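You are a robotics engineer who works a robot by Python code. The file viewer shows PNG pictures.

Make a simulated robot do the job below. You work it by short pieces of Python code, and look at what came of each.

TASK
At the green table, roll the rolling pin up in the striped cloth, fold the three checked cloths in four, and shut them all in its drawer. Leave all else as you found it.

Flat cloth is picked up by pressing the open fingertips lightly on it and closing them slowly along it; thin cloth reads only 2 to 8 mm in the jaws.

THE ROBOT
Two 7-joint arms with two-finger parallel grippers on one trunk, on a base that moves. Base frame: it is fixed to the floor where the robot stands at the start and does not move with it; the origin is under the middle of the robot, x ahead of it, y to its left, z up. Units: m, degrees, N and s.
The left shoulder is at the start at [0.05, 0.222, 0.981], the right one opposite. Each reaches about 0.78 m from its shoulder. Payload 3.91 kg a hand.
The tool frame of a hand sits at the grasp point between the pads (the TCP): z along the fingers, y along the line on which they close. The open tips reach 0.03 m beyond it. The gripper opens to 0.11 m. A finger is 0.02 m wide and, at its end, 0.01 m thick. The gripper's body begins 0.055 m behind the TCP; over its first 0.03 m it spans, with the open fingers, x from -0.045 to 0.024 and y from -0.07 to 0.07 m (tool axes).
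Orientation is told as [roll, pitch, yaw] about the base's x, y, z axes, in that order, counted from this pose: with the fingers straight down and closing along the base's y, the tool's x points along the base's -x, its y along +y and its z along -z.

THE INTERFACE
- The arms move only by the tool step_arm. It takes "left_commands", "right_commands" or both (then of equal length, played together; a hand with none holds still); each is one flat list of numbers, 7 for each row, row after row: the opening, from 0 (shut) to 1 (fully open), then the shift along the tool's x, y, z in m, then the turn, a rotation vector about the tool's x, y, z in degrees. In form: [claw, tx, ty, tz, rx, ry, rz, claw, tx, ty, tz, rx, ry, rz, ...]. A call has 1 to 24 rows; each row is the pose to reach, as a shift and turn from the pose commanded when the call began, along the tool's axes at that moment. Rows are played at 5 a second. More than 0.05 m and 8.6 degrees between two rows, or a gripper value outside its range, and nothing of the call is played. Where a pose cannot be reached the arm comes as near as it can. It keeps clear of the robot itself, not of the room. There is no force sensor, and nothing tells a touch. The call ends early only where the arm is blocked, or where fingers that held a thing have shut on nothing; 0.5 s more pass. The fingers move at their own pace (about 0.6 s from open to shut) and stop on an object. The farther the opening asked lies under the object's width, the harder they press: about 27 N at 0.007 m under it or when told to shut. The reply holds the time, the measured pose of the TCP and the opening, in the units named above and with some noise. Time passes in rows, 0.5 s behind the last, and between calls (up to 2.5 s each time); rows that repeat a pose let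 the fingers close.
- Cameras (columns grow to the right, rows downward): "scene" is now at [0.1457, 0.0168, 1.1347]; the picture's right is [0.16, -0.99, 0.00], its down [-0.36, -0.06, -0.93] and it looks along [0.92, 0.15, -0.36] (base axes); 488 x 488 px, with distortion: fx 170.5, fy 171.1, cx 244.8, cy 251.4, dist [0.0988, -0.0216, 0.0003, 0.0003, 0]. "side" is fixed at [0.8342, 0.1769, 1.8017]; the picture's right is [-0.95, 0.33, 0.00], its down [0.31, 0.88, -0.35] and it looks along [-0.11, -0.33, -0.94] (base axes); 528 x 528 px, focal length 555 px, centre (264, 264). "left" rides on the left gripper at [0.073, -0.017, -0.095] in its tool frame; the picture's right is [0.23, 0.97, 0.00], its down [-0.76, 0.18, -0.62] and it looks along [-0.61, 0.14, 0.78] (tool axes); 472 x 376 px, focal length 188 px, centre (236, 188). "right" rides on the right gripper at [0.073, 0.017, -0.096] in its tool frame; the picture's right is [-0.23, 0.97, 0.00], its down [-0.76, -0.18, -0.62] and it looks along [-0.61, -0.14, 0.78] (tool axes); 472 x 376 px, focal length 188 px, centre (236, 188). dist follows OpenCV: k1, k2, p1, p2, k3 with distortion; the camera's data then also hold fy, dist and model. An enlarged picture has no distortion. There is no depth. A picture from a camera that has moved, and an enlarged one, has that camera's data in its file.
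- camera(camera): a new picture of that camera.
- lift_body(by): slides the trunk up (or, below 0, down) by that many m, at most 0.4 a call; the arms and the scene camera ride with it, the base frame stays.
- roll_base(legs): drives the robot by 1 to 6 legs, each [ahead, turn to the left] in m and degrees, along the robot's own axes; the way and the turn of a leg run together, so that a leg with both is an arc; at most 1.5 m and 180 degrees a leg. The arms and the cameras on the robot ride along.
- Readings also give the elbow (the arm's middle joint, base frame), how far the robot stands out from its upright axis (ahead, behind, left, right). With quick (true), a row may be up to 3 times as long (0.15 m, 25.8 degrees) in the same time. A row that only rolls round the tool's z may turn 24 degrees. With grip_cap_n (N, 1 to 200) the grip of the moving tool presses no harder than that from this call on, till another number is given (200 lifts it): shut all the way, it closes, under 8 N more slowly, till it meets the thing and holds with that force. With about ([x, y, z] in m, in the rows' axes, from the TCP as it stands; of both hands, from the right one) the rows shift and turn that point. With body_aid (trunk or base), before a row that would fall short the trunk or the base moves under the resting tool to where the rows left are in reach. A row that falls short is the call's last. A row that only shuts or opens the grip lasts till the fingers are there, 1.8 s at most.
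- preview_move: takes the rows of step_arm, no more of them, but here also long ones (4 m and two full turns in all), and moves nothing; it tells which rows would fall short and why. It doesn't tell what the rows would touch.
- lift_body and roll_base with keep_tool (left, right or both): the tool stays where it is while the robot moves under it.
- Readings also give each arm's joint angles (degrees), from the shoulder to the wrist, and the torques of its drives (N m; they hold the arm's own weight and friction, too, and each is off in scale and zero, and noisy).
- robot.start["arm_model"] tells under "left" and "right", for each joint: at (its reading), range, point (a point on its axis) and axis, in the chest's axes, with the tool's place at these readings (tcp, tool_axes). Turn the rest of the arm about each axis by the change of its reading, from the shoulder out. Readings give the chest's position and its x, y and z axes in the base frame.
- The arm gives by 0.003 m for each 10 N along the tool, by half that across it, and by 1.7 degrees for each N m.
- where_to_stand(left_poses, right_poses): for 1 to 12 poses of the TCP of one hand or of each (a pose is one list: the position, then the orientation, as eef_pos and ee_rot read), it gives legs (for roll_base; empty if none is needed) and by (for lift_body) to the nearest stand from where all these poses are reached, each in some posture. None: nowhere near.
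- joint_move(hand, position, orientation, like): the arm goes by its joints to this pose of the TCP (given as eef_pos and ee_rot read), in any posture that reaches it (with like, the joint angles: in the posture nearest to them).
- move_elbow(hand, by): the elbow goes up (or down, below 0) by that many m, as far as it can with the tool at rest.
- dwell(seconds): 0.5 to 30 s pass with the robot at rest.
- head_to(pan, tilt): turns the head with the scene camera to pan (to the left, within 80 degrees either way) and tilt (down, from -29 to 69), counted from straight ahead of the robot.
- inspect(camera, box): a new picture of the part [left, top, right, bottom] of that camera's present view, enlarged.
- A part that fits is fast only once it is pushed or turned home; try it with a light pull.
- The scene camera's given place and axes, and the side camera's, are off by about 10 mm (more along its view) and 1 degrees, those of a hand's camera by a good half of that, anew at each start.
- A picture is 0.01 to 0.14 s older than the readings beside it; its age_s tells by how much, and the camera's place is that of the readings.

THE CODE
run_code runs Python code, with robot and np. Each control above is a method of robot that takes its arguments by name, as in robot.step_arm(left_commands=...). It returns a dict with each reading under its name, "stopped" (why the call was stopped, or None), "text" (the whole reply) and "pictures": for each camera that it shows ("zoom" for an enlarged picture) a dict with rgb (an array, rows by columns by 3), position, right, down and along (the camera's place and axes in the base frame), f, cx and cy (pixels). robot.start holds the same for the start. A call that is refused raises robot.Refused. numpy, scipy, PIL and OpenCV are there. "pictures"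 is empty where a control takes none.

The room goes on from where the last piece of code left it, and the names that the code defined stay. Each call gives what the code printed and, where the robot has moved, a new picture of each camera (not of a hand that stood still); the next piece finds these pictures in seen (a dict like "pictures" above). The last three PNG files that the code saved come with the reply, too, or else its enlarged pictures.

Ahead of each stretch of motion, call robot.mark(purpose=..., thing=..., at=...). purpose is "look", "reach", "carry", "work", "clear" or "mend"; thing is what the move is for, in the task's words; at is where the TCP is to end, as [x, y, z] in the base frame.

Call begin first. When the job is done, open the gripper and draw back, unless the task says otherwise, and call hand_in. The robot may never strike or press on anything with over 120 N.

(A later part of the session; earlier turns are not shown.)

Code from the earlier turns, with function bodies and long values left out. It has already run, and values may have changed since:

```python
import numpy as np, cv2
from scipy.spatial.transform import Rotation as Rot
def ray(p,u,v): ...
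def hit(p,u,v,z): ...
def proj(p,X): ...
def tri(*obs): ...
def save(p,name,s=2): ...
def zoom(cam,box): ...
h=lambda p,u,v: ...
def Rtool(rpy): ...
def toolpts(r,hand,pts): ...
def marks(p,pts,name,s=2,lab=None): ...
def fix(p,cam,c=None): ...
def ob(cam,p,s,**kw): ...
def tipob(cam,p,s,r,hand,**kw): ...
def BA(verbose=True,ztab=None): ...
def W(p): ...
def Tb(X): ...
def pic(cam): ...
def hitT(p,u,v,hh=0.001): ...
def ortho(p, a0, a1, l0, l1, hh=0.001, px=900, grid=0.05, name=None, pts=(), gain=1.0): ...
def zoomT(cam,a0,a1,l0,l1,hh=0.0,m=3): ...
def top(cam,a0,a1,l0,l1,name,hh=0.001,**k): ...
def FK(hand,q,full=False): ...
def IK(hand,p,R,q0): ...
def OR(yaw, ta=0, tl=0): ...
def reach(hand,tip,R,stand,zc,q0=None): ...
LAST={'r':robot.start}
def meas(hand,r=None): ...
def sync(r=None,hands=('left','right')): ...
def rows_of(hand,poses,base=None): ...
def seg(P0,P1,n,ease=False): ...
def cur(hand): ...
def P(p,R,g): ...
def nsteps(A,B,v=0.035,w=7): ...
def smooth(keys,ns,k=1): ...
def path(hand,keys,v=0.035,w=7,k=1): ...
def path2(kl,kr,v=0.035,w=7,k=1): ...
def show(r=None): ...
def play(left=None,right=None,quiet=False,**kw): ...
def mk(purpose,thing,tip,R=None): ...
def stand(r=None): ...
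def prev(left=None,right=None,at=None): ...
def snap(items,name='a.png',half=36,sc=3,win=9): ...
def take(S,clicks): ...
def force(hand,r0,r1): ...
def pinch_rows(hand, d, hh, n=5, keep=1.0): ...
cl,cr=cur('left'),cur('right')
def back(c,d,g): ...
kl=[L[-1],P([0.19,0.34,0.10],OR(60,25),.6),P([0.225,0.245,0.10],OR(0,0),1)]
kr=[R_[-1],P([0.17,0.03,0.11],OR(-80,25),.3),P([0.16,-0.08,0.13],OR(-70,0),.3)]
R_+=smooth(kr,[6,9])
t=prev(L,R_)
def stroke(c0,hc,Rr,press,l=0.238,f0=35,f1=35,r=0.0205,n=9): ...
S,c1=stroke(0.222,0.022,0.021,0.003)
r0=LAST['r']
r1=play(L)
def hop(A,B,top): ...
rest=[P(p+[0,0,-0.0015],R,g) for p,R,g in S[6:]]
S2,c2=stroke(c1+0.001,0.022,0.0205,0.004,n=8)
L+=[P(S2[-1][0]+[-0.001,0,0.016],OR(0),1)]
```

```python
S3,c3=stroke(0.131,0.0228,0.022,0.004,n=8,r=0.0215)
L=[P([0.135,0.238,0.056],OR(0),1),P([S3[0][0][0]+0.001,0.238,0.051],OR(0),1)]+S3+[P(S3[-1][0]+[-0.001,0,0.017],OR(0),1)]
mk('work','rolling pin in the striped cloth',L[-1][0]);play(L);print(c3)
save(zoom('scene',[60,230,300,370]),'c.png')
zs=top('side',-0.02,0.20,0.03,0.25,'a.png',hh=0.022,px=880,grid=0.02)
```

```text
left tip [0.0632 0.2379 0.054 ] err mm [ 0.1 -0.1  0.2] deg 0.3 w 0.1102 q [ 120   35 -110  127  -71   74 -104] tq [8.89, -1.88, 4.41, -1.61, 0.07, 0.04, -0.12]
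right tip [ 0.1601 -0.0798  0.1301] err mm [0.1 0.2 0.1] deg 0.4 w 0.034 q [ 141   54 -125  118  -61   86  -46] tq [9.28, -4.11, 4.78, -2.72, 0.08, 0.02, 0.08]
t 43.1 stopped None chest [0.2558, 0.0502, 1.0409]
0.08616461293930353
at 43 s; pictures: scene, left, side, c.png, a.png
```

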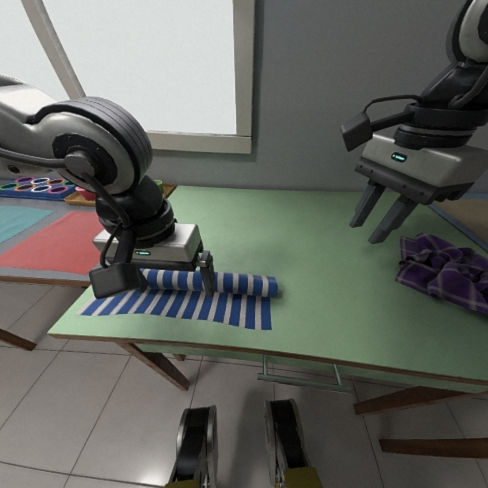

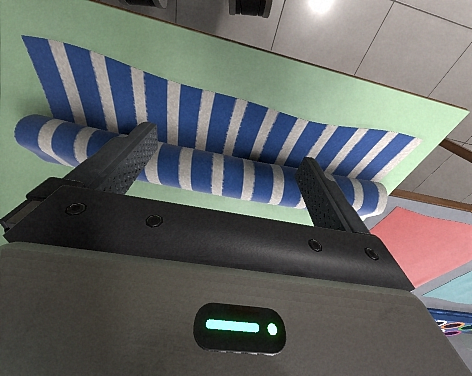

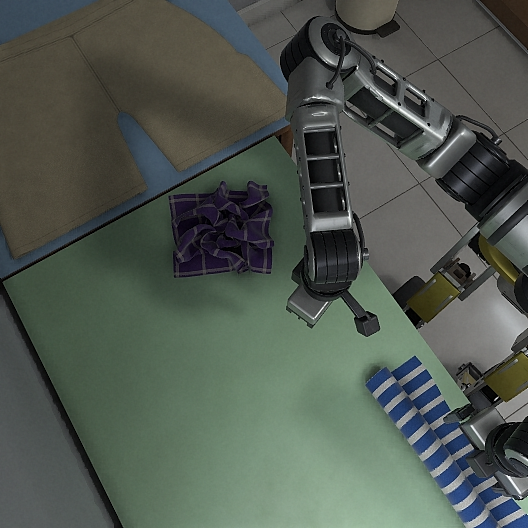

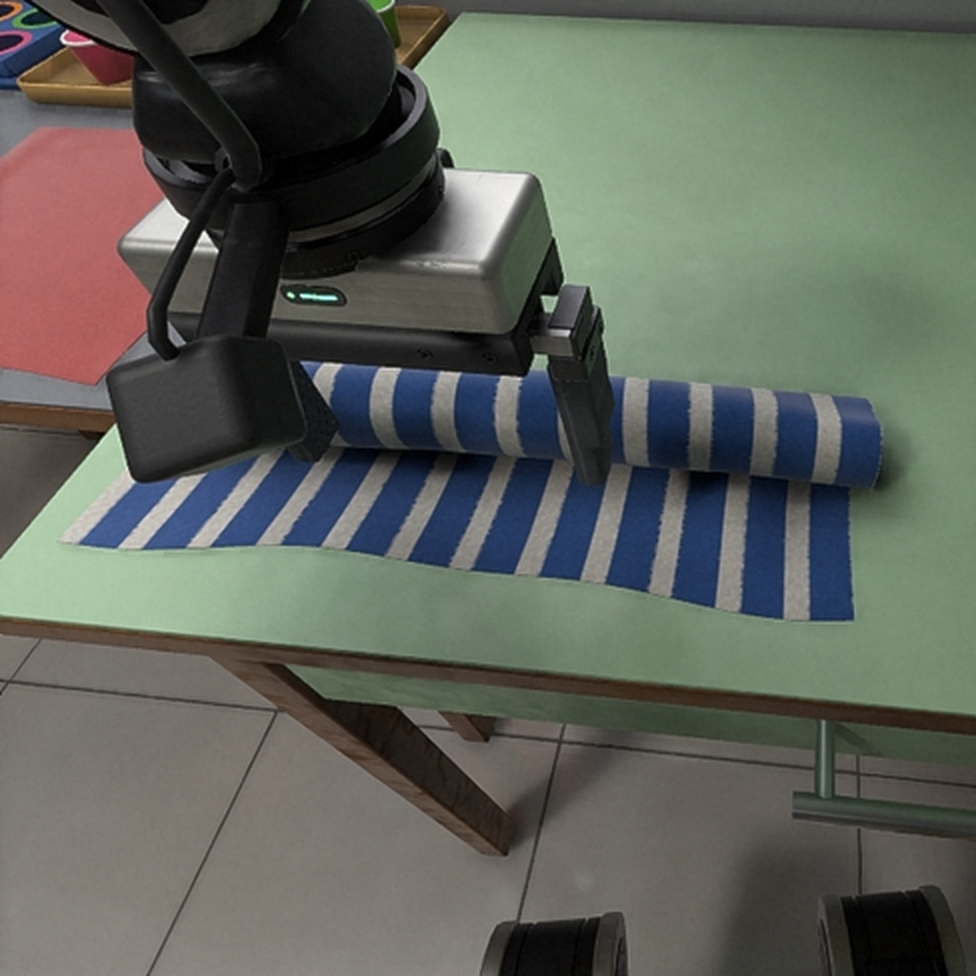

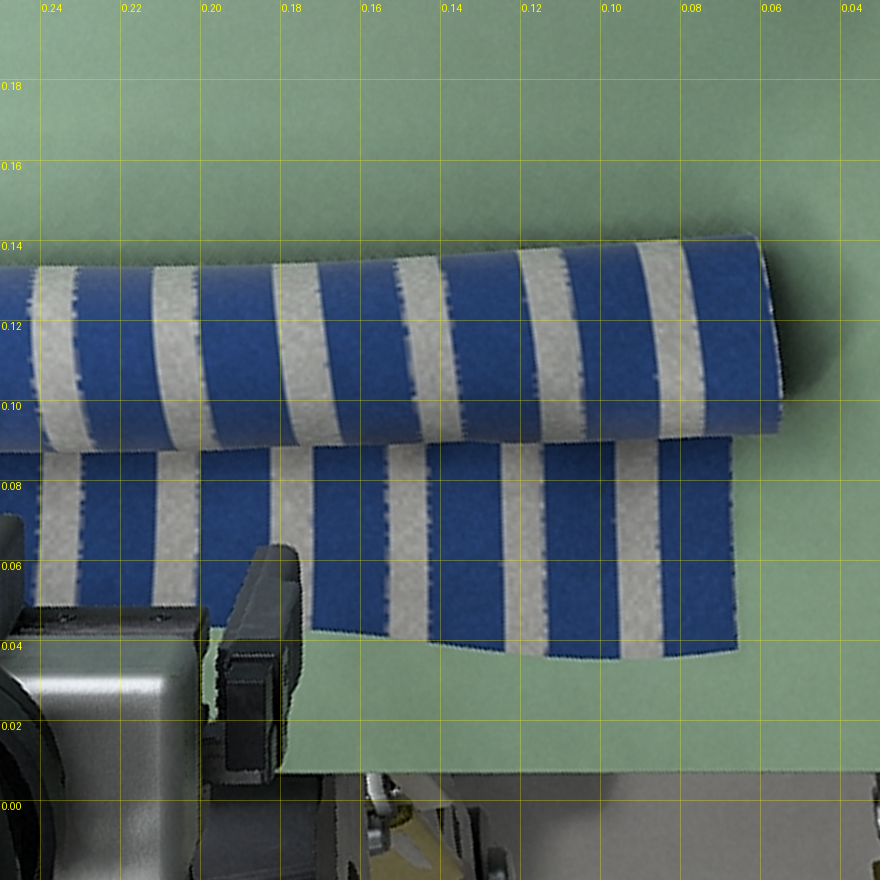

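```python
S4,c4=stroke(0.110,0.022,0.0215,0.0055,n=8,r=0.0215,f1=25)
L=[P([0.09,0.238,0.058],OR(0),1),P([0.118,0.238,0.056],OR(0),1),P([S4[0][0][0]+0.001,0.238,0.049],OR(0),1)]+S4
mk('work','rolling pin in the striped cloth',L[-1][0]);r0=LAST['r'];r1=play(L);print(c4,force('left',r0,r1))
zs=top('side',-0.02,0.20,0.03,0.25,'a.png',hh=0.022,px=880,grid=0.02)
```

```text
left tip [0.0516 0.2379 0.0412] err mm [ 1.7 -0.1  5.2] deg 0.5 w 0.1102 q [ 120   35 -111  130  -74   72 -101] tq [6.09, -2.75, 1.17, -0.36, 0.24, -0.12, 0.0]
right tip [ 0.1598 -0.0801  0.1303] err mm [-0.2 -0.1  0.3] deg 0.4 w 0.034 q [ 141   54 -125  118  -61   86  -46] tq [9.39, -3.98, 4.76, -2.74, 0.06, 0.01, 0.08]
t 45.8 stopped None chest [0.2554, 0.0498, 1.0401]
0.06848525264927316 [ 0.3893 -0.411  12.0925]
at 46 s; pictures: scene, left, side, a.png
```

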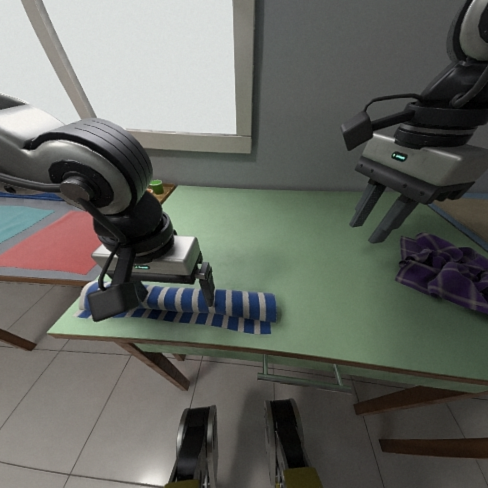

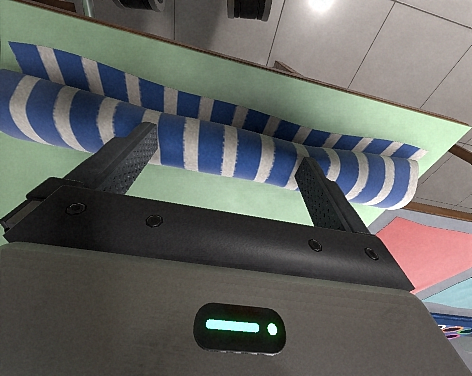

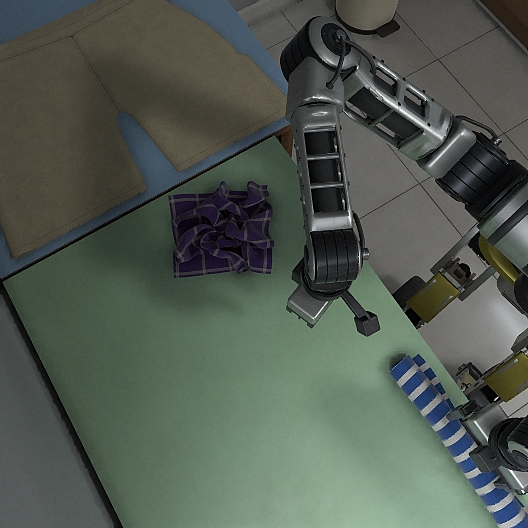

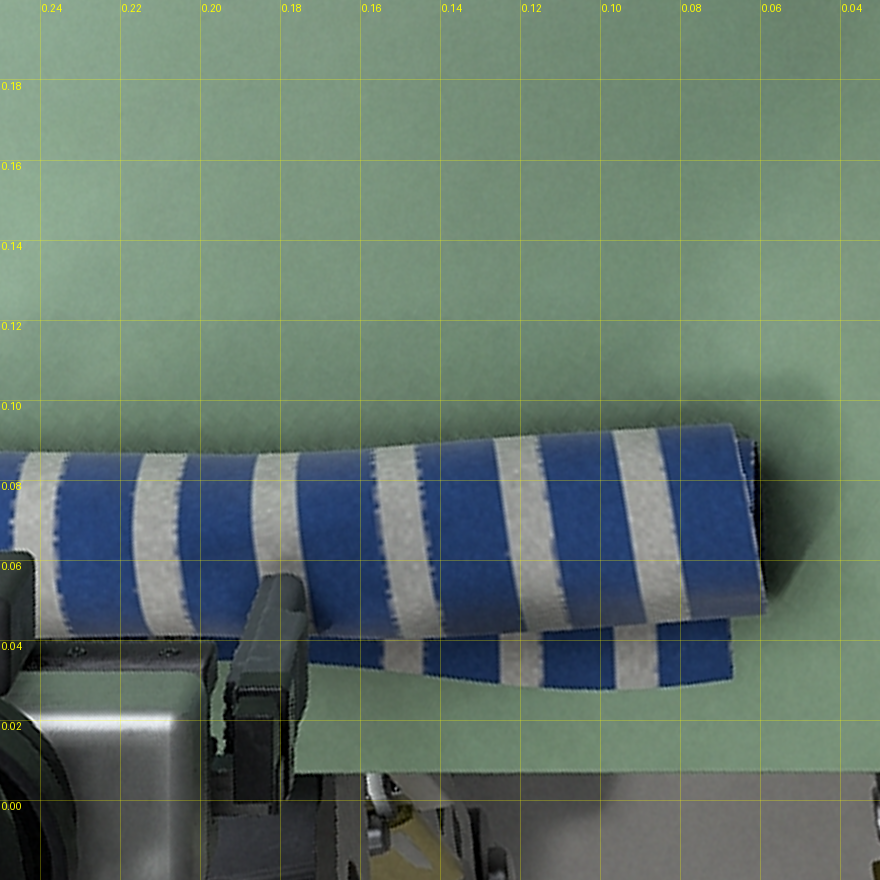

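```python
L=[]
for ph in np.radians([14,23,32,40]):
    c=0.063-0.0215*(ph-np.radians(5));L.append(P([c-0.021*np.sin(ph)-0.0095-0.001,0.238,0.021+0.0205*np.cos(ph)-0.003],OR(0),1))
e=L[-1][0];L+=[P(e+[-0.002,0,0.005],OR(0),1),P(e+[-0.004,0,0.018],OR(0),1),P(e+[0.0,0,0.04],OR(0),.9)]
t=prev(L)
if 'every row' in t:
    mk('work','rolling pin in the striped cloth',L[-1][0]);play(L)
    zs=top('side',-0.02,0.20,0.03,0.25,'a.png',hh=0.022,px=880,grid=0.02)
    save(zoom('scene',[40,230,310,380]),'c.png')
```

```text
every row is in reach
left tip [0.0262 0.2382 0.0743] err mm [0.3 0.2 0.6] deg 0.2 w 0.0989 q [ 125   37 -107  134  -67   75 -100] tq [8.01, -0.65, 3.69, -1.7, 0.01, -0.04, -0.1]
right tip [ 0.1601 -0.0798  0.1303] err mm [0.1 0.2 0.3] deg 0.4 w 0.034 q [ 141   54 -125  118  -61   86  -46] tq [9.16, -3.51, 4.96, -2.67, 0.07, 0.03, 0.08]
t 48.0 stopped None chest [0.2558, 0.0501, 1.0411]
at 48 s; pictures: scene, left, side, a.png, c.png
```

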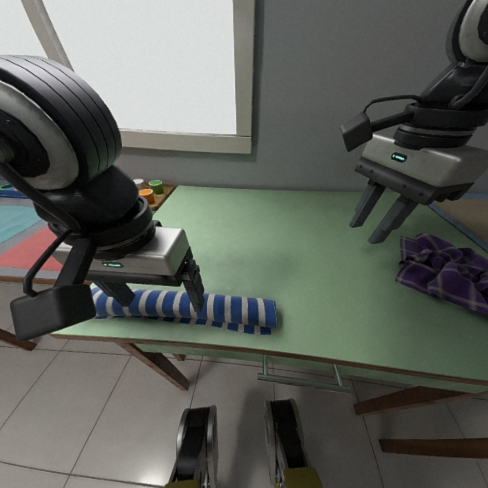

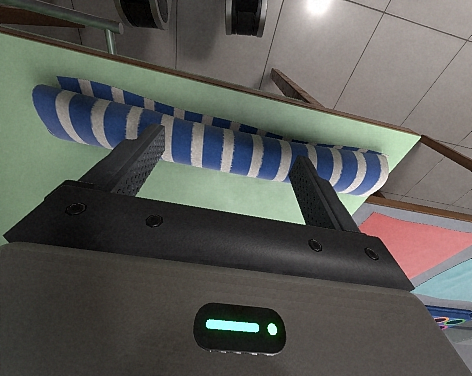

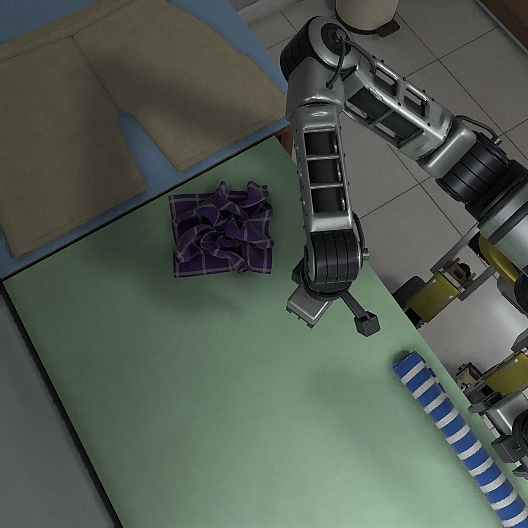

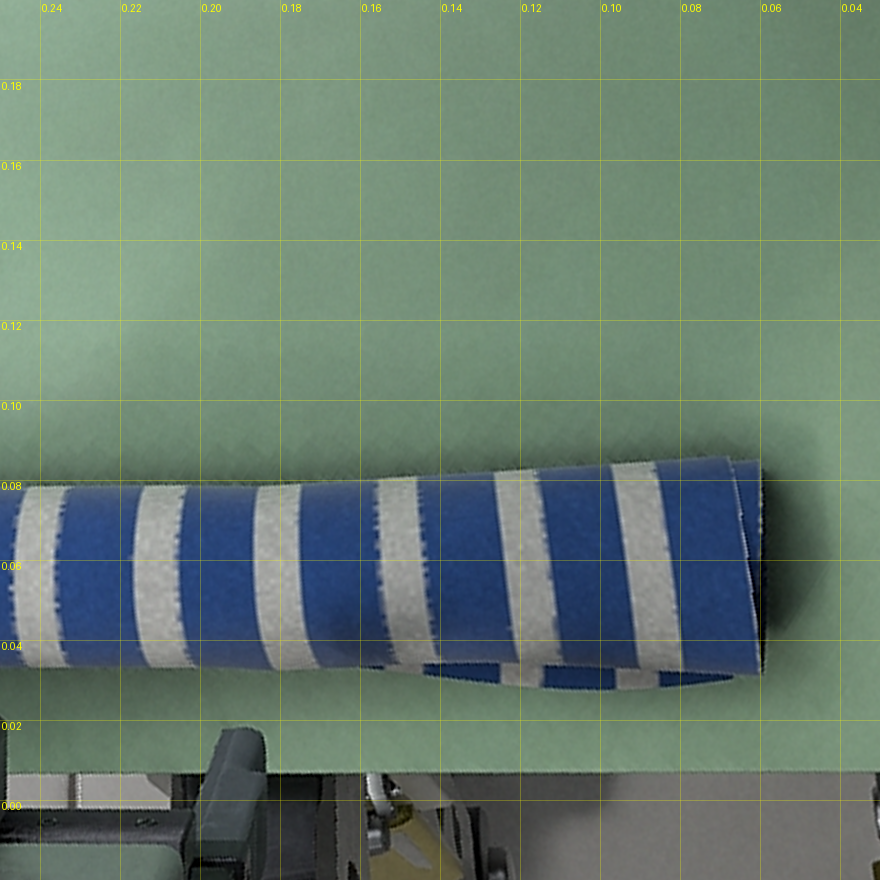

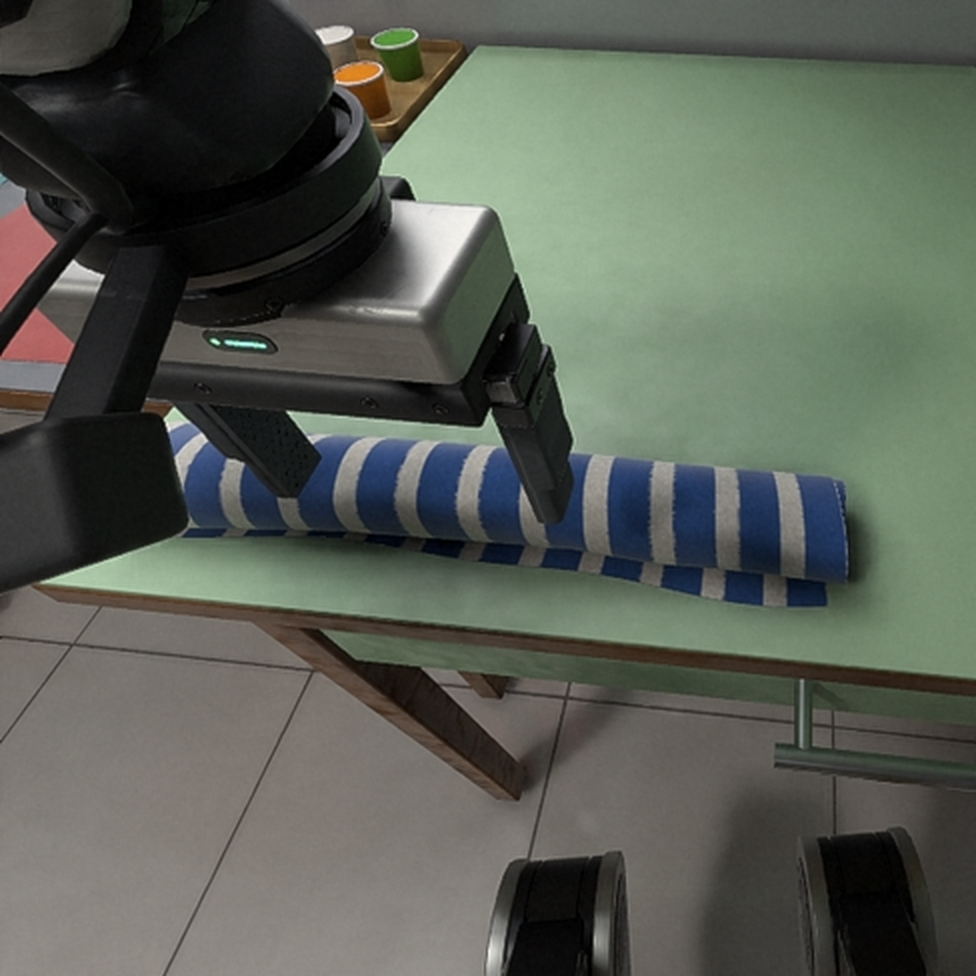

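```python
mk('reach','checked cloth',[0.066,0.085,0.074])
r=robot.roll_base(legs=[[0,-32]]);sync(r);print(stand());show()
pS=zoomT('scene',0.05,0.2,-0.41,-0.18,0.01);save(pS,'a.png')
pD=zoomT('side',0.05,0.14,-0.41,-0.31,0.01);save(pD,'b.png')
save(pic('right'),'c.png')
```

```text
(np.float64(-0.23262165453327605), np.float64(0.08851223555080488), np.float64(-22.332411018589326), 1.0411)
left tip [0.0659 0.0804 0.0741] err mm [0. 0. 0.] deg 0.0 w 0.0989 q [ 124   37 -107  134  -67   75 -100] tq [8.46, -0.67, 3.76, -1.75, -0.03, -0.11, -0.09]
right tip [ 0.0133 -0.2606  0.1304] err mm [0. 0. 0.] deg 0.0 w 0.034 q [ 141   54 -125  118  -61   86  -46] tq [8.92, -4.3, 4.73, -2.98, 0.09, 0.07, 0.07]
t 50.3 stopped None chest [0.2554, 0.0501, 1.0411]
at 50 s; pictures: scene, right, left, side, a.png, b.png, c.png
```

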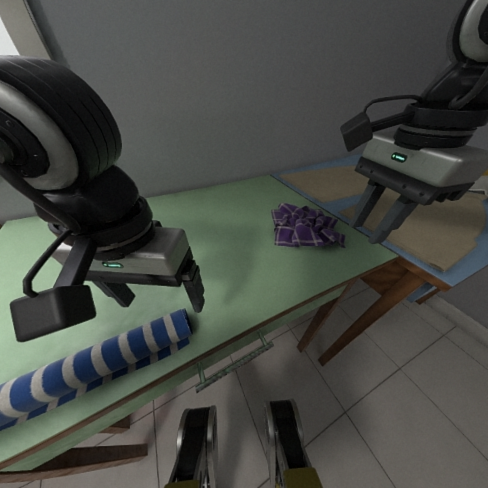

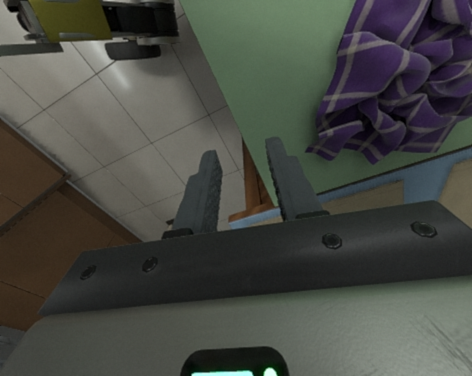

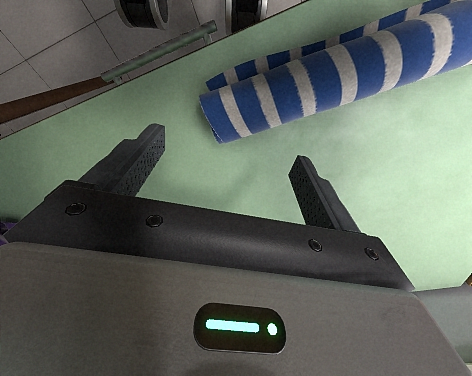

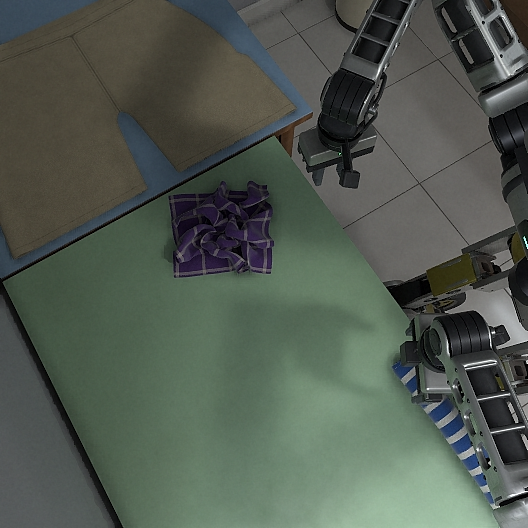

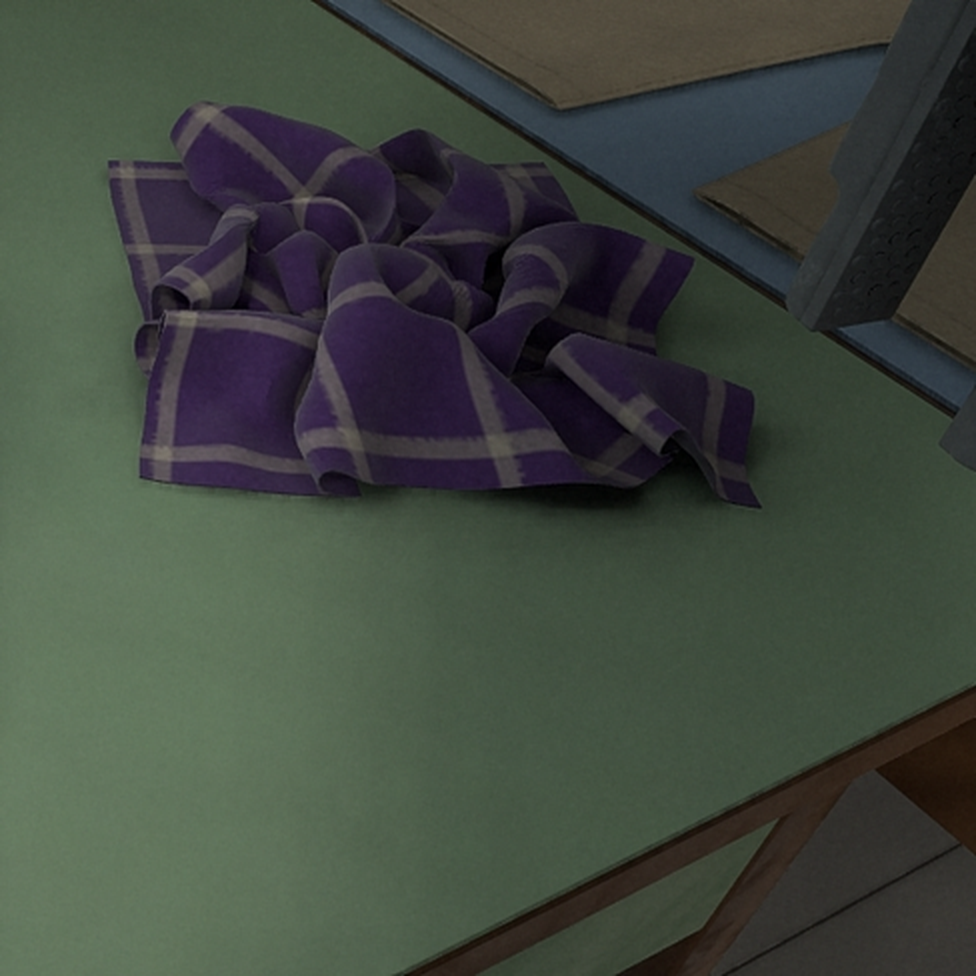

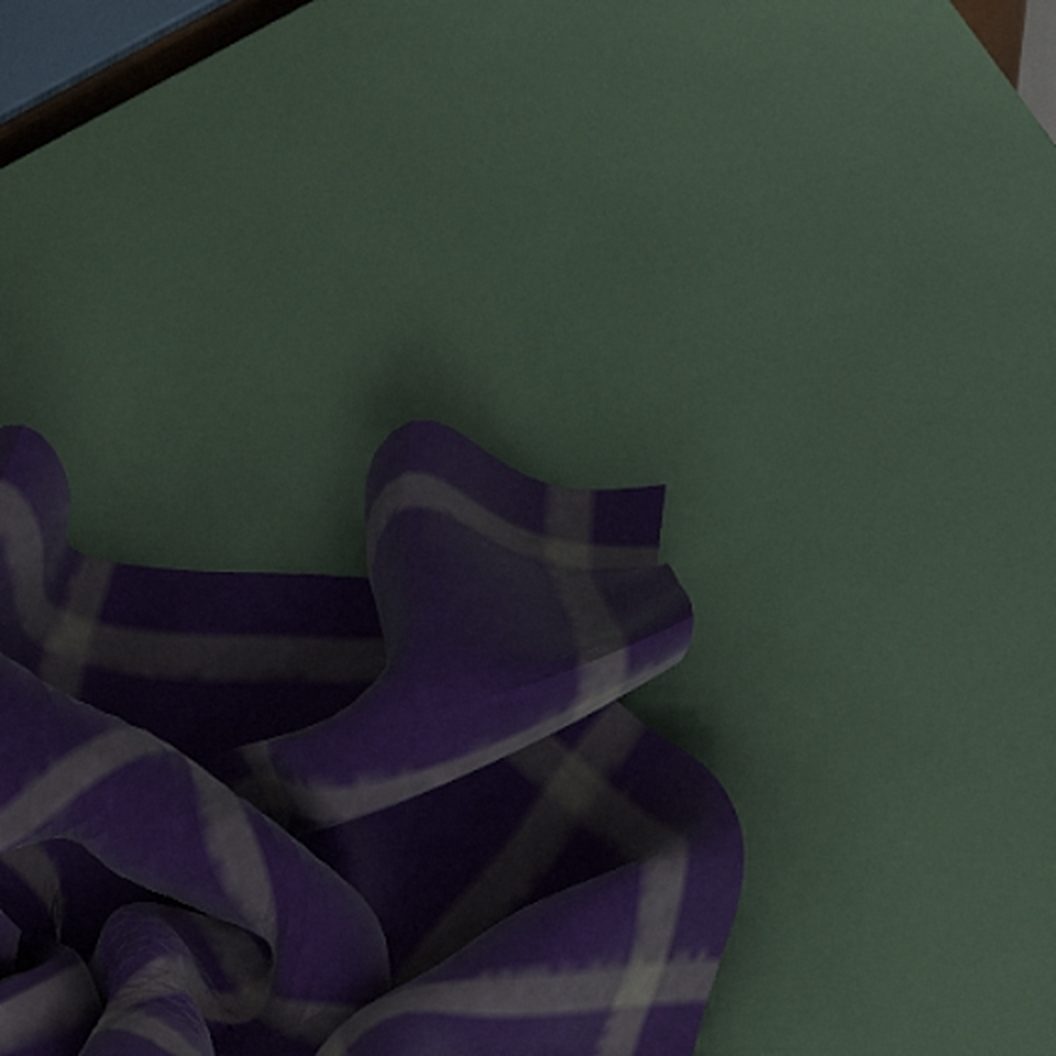

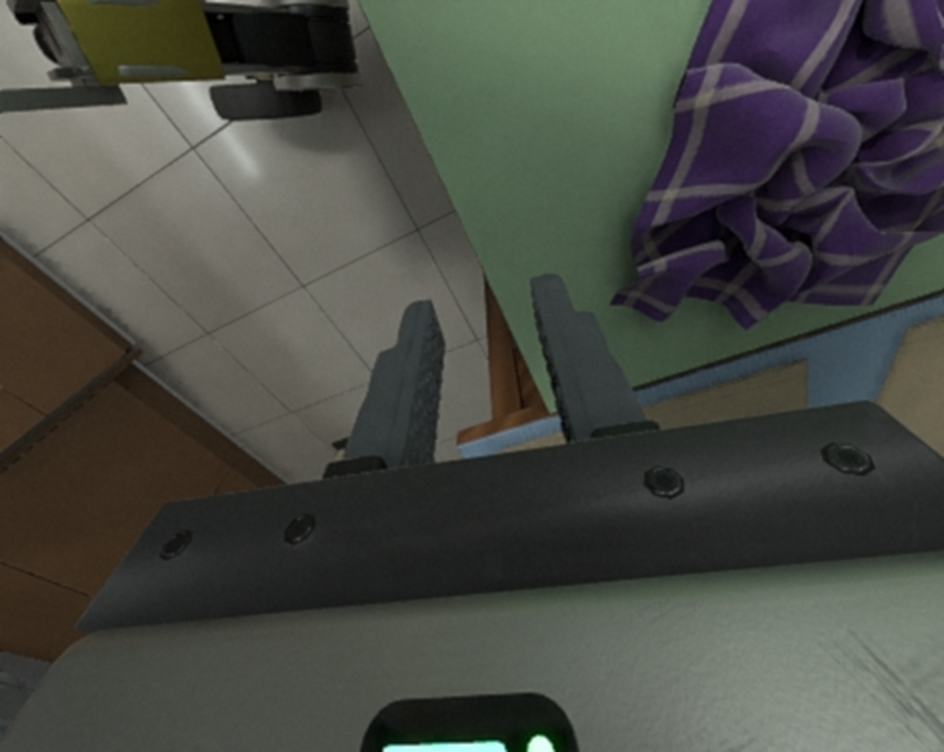

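```python
def T2(*o):
    X,e=tri(*[(p,u/s,v/s) for p,s,u,v in o]);return Tb(X),e
print('tip',T2((pS,2,761,507),(pD,2,665,485)))
print('cross',T2((pS,2,716,466),(pD,2,570,552)))
print('ridge near',T2((pS,2,672,432),(pD,2,692,620)))
print('ridge right',T2((pS,2,754,392),(pD,2,420,420)))
print('stripe on ridge',T2((pS,2,643,405),(pD,2,607,670)))
print('inner end',T2((pS,2,556,350),(pD,2,290,800)))
pE=zoomT('side',0.12,0.21,-0.28,-0.19,0.01);save(pE,'b.png')
ortho(pE,0.12,0.22,-0.28,-0.18,px=800,grid=0.01,name='a.png',gain=1.7)
```

```text
tip (array([ 0.0738, -0.3598,  0.0017]), [0.0001, 0.0001])
cross (array([ 0.0908, -0.3567,  0.0056]), [0.0004, 0.0004])
ridge near (array([ 0.0904, -0.3277,  0.0308]), [0.0009, 0.0009])
ridge right (array([ 0.1014, -0.3775,  0.0194]), [0.0001, 0.0001])
stripe on ridge (array([ 0.1031, -0.3281,  0.031 ]), [0.0001, 0.0001])
inner end (array([ 0.1448, -0.3393,  0.0183]), [0.0001, 0.0001])
at 50 s; pictures: b.png, a.png
```

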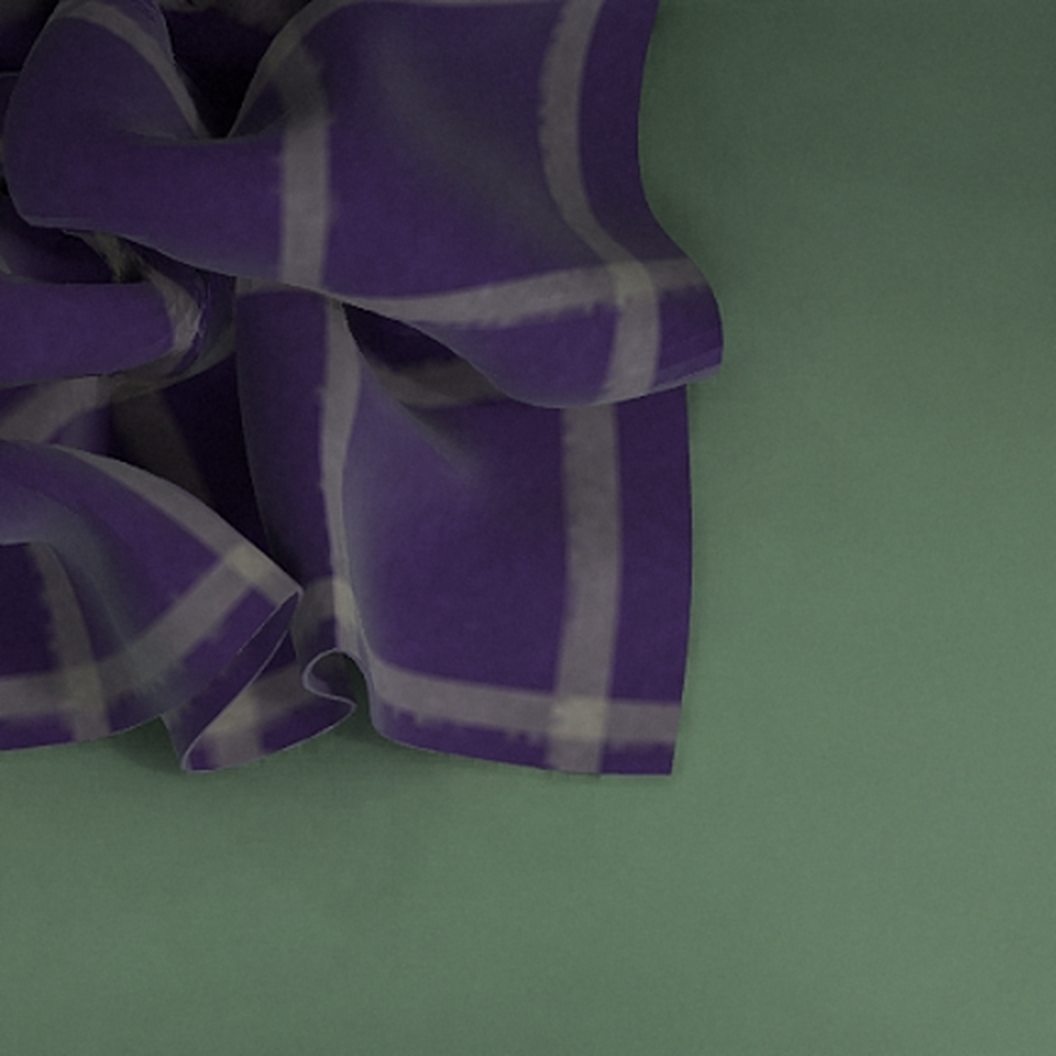

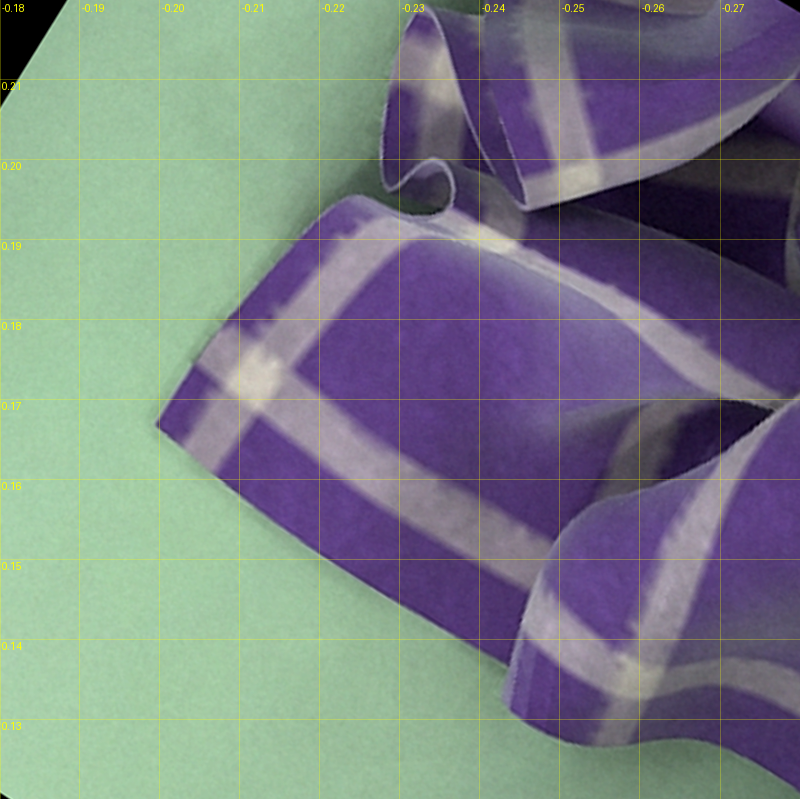

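```python
def unit(v): v=np.array(v,float);return v/np.linalg.norm(v)
def yaw_for(b,near):
    y=np.degrees(np.arctan2(b[1],b[0]))-90
    return y+180*np.round((near-y)/180)
bL=unit([0.12,-0.99,0]);bR=unit([0.996,0.087,0]);gap=0.029;g0=gap/0.11
cL=np.array([0.167,-0.1995,0])+bL*(gap/2+0.002);cR=np.array([0.0738,-0.3598,0])+bR*(gap/2+0.002)
RL=OR(yaw_for(bL,0));RR=OR(yaw_for(bR,-90));print(yaw_for(bL,0),yaw_for(bR,-90))
L,R_=path2([P(cL+[-0.015,0.04,0.075],RL,g0),P(cL+[0,0,0.04],RL,g0)],[P(cR+[-0.015,0.01,0.08],RR,g0),P(cR+[0,0,0.04],RR,g0)])
L+=seg(L[-1],P(cL+[0,0,0.001],RL,g0),4,True);R_+=seg(R_[-1],P(cR+[0,0,0.001],RR,g0),4,True)
t=prev(L,R_)
if 'every row' in t:
    mk('reach','checked cloth',cL);play(L,R_)
    save(zoom('left',[150,80,330,230]),'a.png');save(zoom('right',[150,80,330,230]),'b.png')
```

```text
6.911227119024659 -85.00791883390836
every row is in reach
left tip [ 0.1686 -0.2162  0.0034] err mm [-0.4 -0.3  2.4] deg 0.3 w 0.0289 q [ 100  -20 -112   42  -64   80  -93] tq [11.22, 2.12, 2.19, -1.39, -0.01, -0.04, -0.08]
right tip [ 0.0912 -0.3584  0.0038] err mm [ 1.  -0.1  2.8] deg 0.4 w 0.0279 q [ 114   52 -123   95  -76   75  -80] tq [10.37, -1.98, 3.93, -0.58, 0.11, 0.09, 0.06]
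t 53.6 stopped None chest [0.2548, 0.0503, 1.0412]
at 54 s; pictures: scene, right, left, side, a.png, b.png
```

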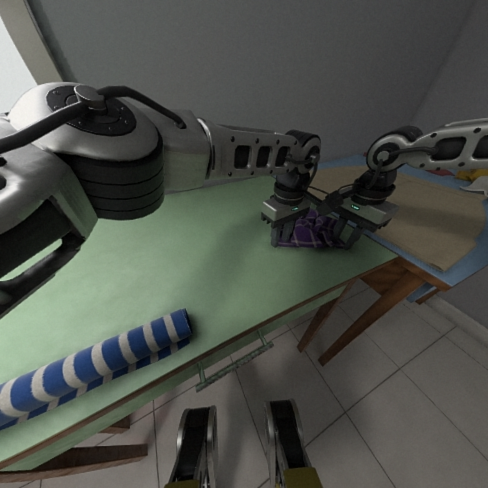

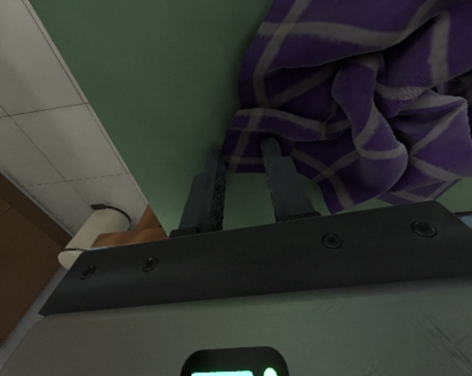

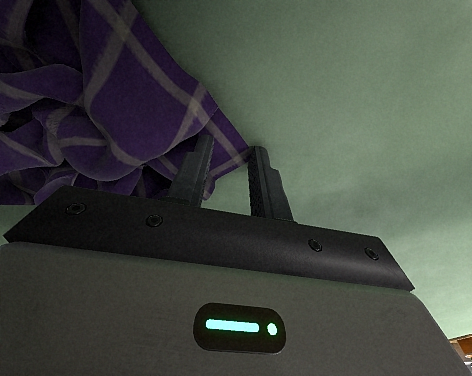

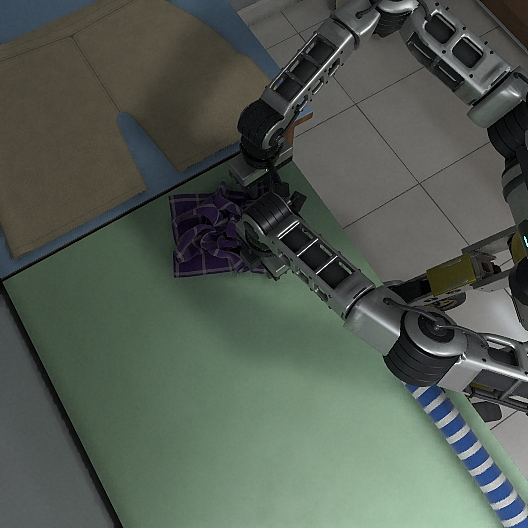

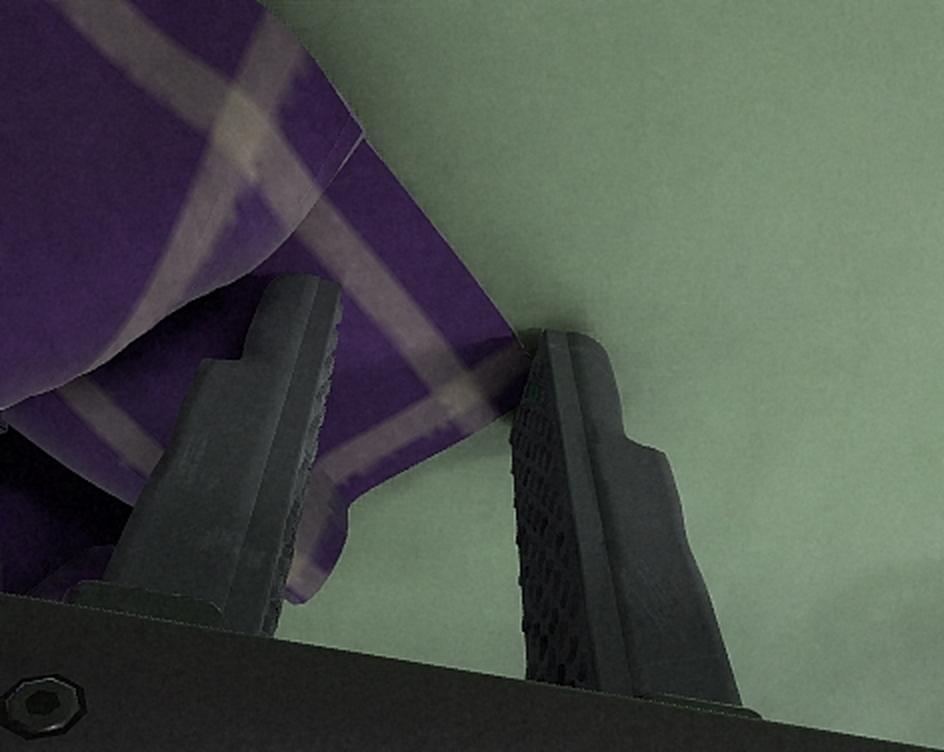

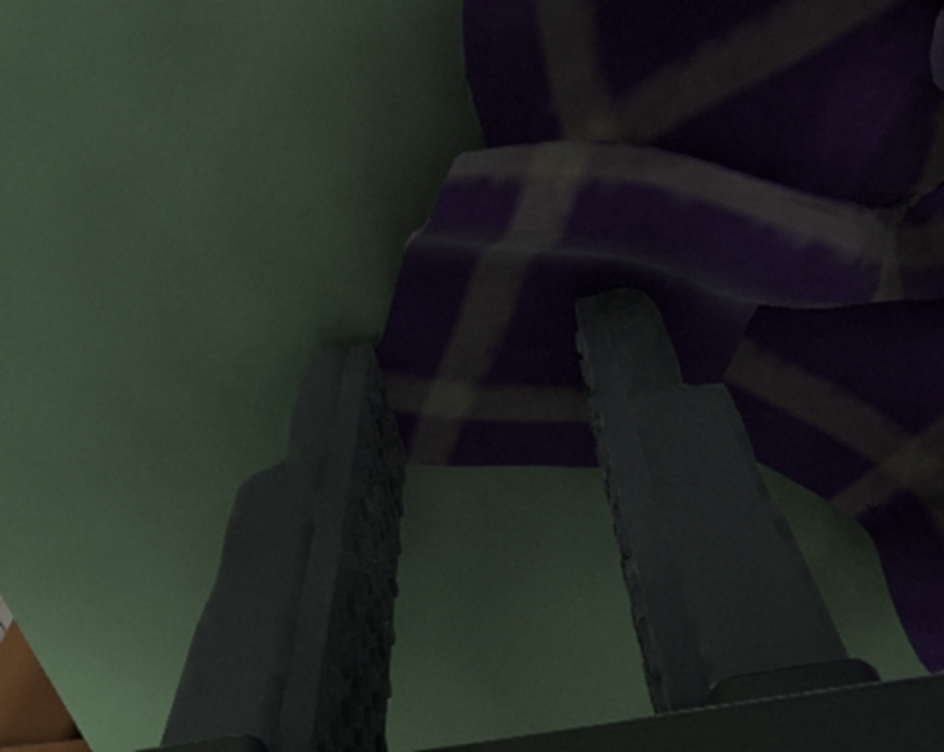

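```python
class Fr:
    def __init__(s,o,ang): s.o=np.array([o[0],o[1],0.]);s.ang=ang;s.R=Rot.from_euler('z',ang,degrees=True).as_matrix()
    def p(s,u,v,hh): return s.o+s.R@np.array([u,v,hh])
    def inv(s,p): return s.R.T@(np.array(p)-s.o)
    def O(s,yaw,tu=0,tv=0): return s.R@OR(yaw,tu,tv)
    def P(s,u,v,hh,yaw,g,tu=0,tv=0): return P(s.p(u,v,hh),s.O(yaw,tu,tv),g)
F=Fr((0.22,-0.125),-22)
L=pinch_rows('left',bL,0.001,n=4);R_=pinch_rows('right',bR,0.001,n=4)
print(F.inv(L[-1][0]),F.inv(R_[-1][0]))
kl=[L[-1],P(L[-1][0]+[-0.005,0.01,0.04],RL,0),F.P(-0.08,0.0,0.17,25,0)]
kr=[R_[-1],P(R_[-1][0]+[0,0.005,0.04],RR,0),F.P(-0.08,-0.215,0.17,-40,0)]
L+=smooth(kl,[2,6]);R_+=smooth(kr,[2,6])
t=prev(L,R_)
if 'every row' in t:
    mk('work','checked cloth',L[-1][0]);play(L,R_)
    save(zoom('scene',[200,90,400,290]),'a.png');save(zoom('side',[140,140,380,380]),'b.png')
```

```text
[-0.0072 -0.1143  0.001 ] [-0.0218 -0.2593  0.001 ]
every row is in reach
left tip [ 0.1455 -0.0948  0.1705] err mm [-0.4  0.3  0.5] deg 0.3 w 0.002 q [118   8 -95  80 -62  94 -83] tq [12.13, 1.89, 4.8, -2.18, 0.1, 0.04, -0.09]
right tip [ 0.0645 -0.2944  0.17  ] err mm [-0.8  0.   0. ] deg 0.1 w 0.0 q [ 131   50 -113  100  -63   96  -94] tq [11.38, -3.72, 5.56, -2.77, 0.16, 0.14, 0.11]
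t 56.7 stopped None chest [0.2556, 0.0498, 1.0411]
at 57 s; pictures: scene, right, left, side, a.png, b.png
```

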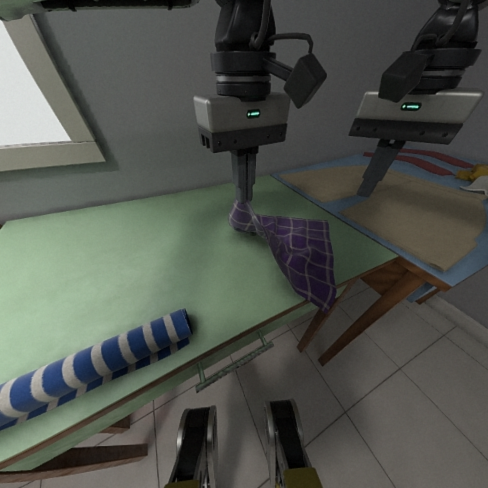

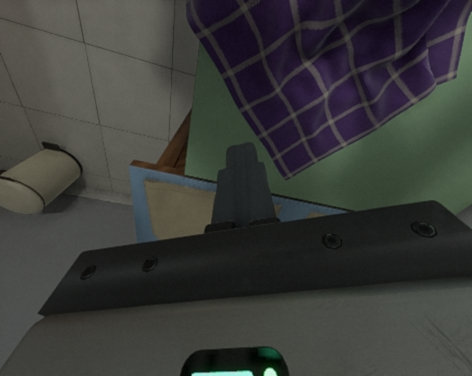

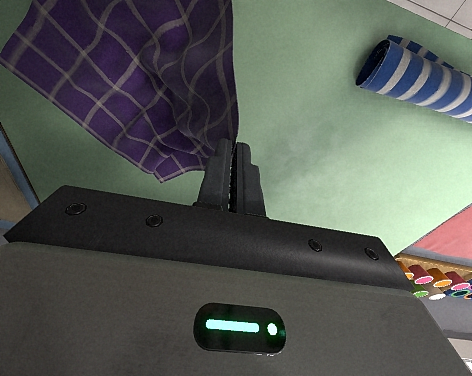

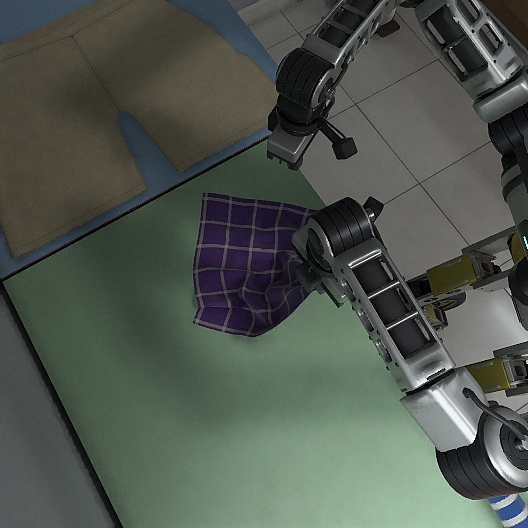

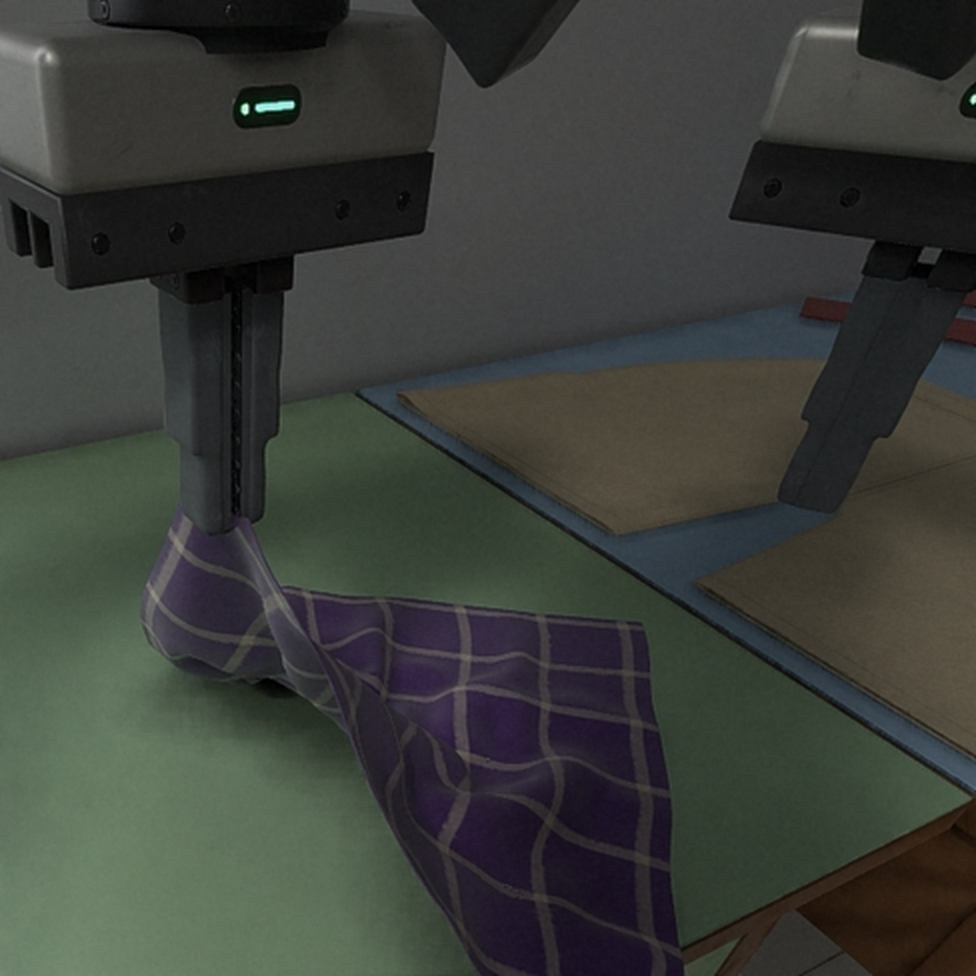

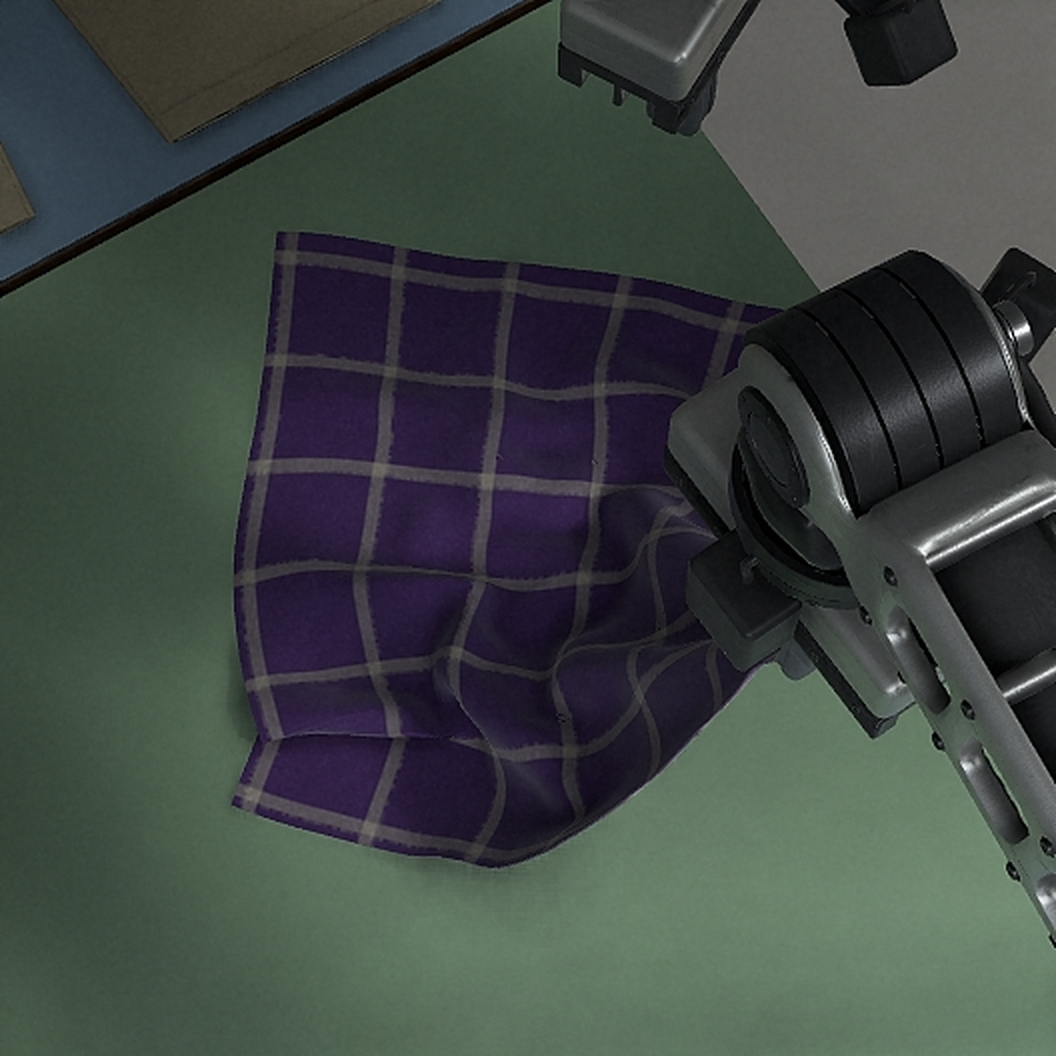

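```python
pS=zoomT('scene',-0.08,0.36,-0.42,-0.05,0.0);save(pS,'a.png')
pD=zoomT('side',-0.02,0.36,-0.42,-0.04,0.0);ortho(pD,-0.04,0.36,-0.42,-0.02,px=1000,name='b.png',gain=1.6)
save(pic('right'),'c.png')
```

```text
at 57 s; pictures: a.png, b.png, c.png
```

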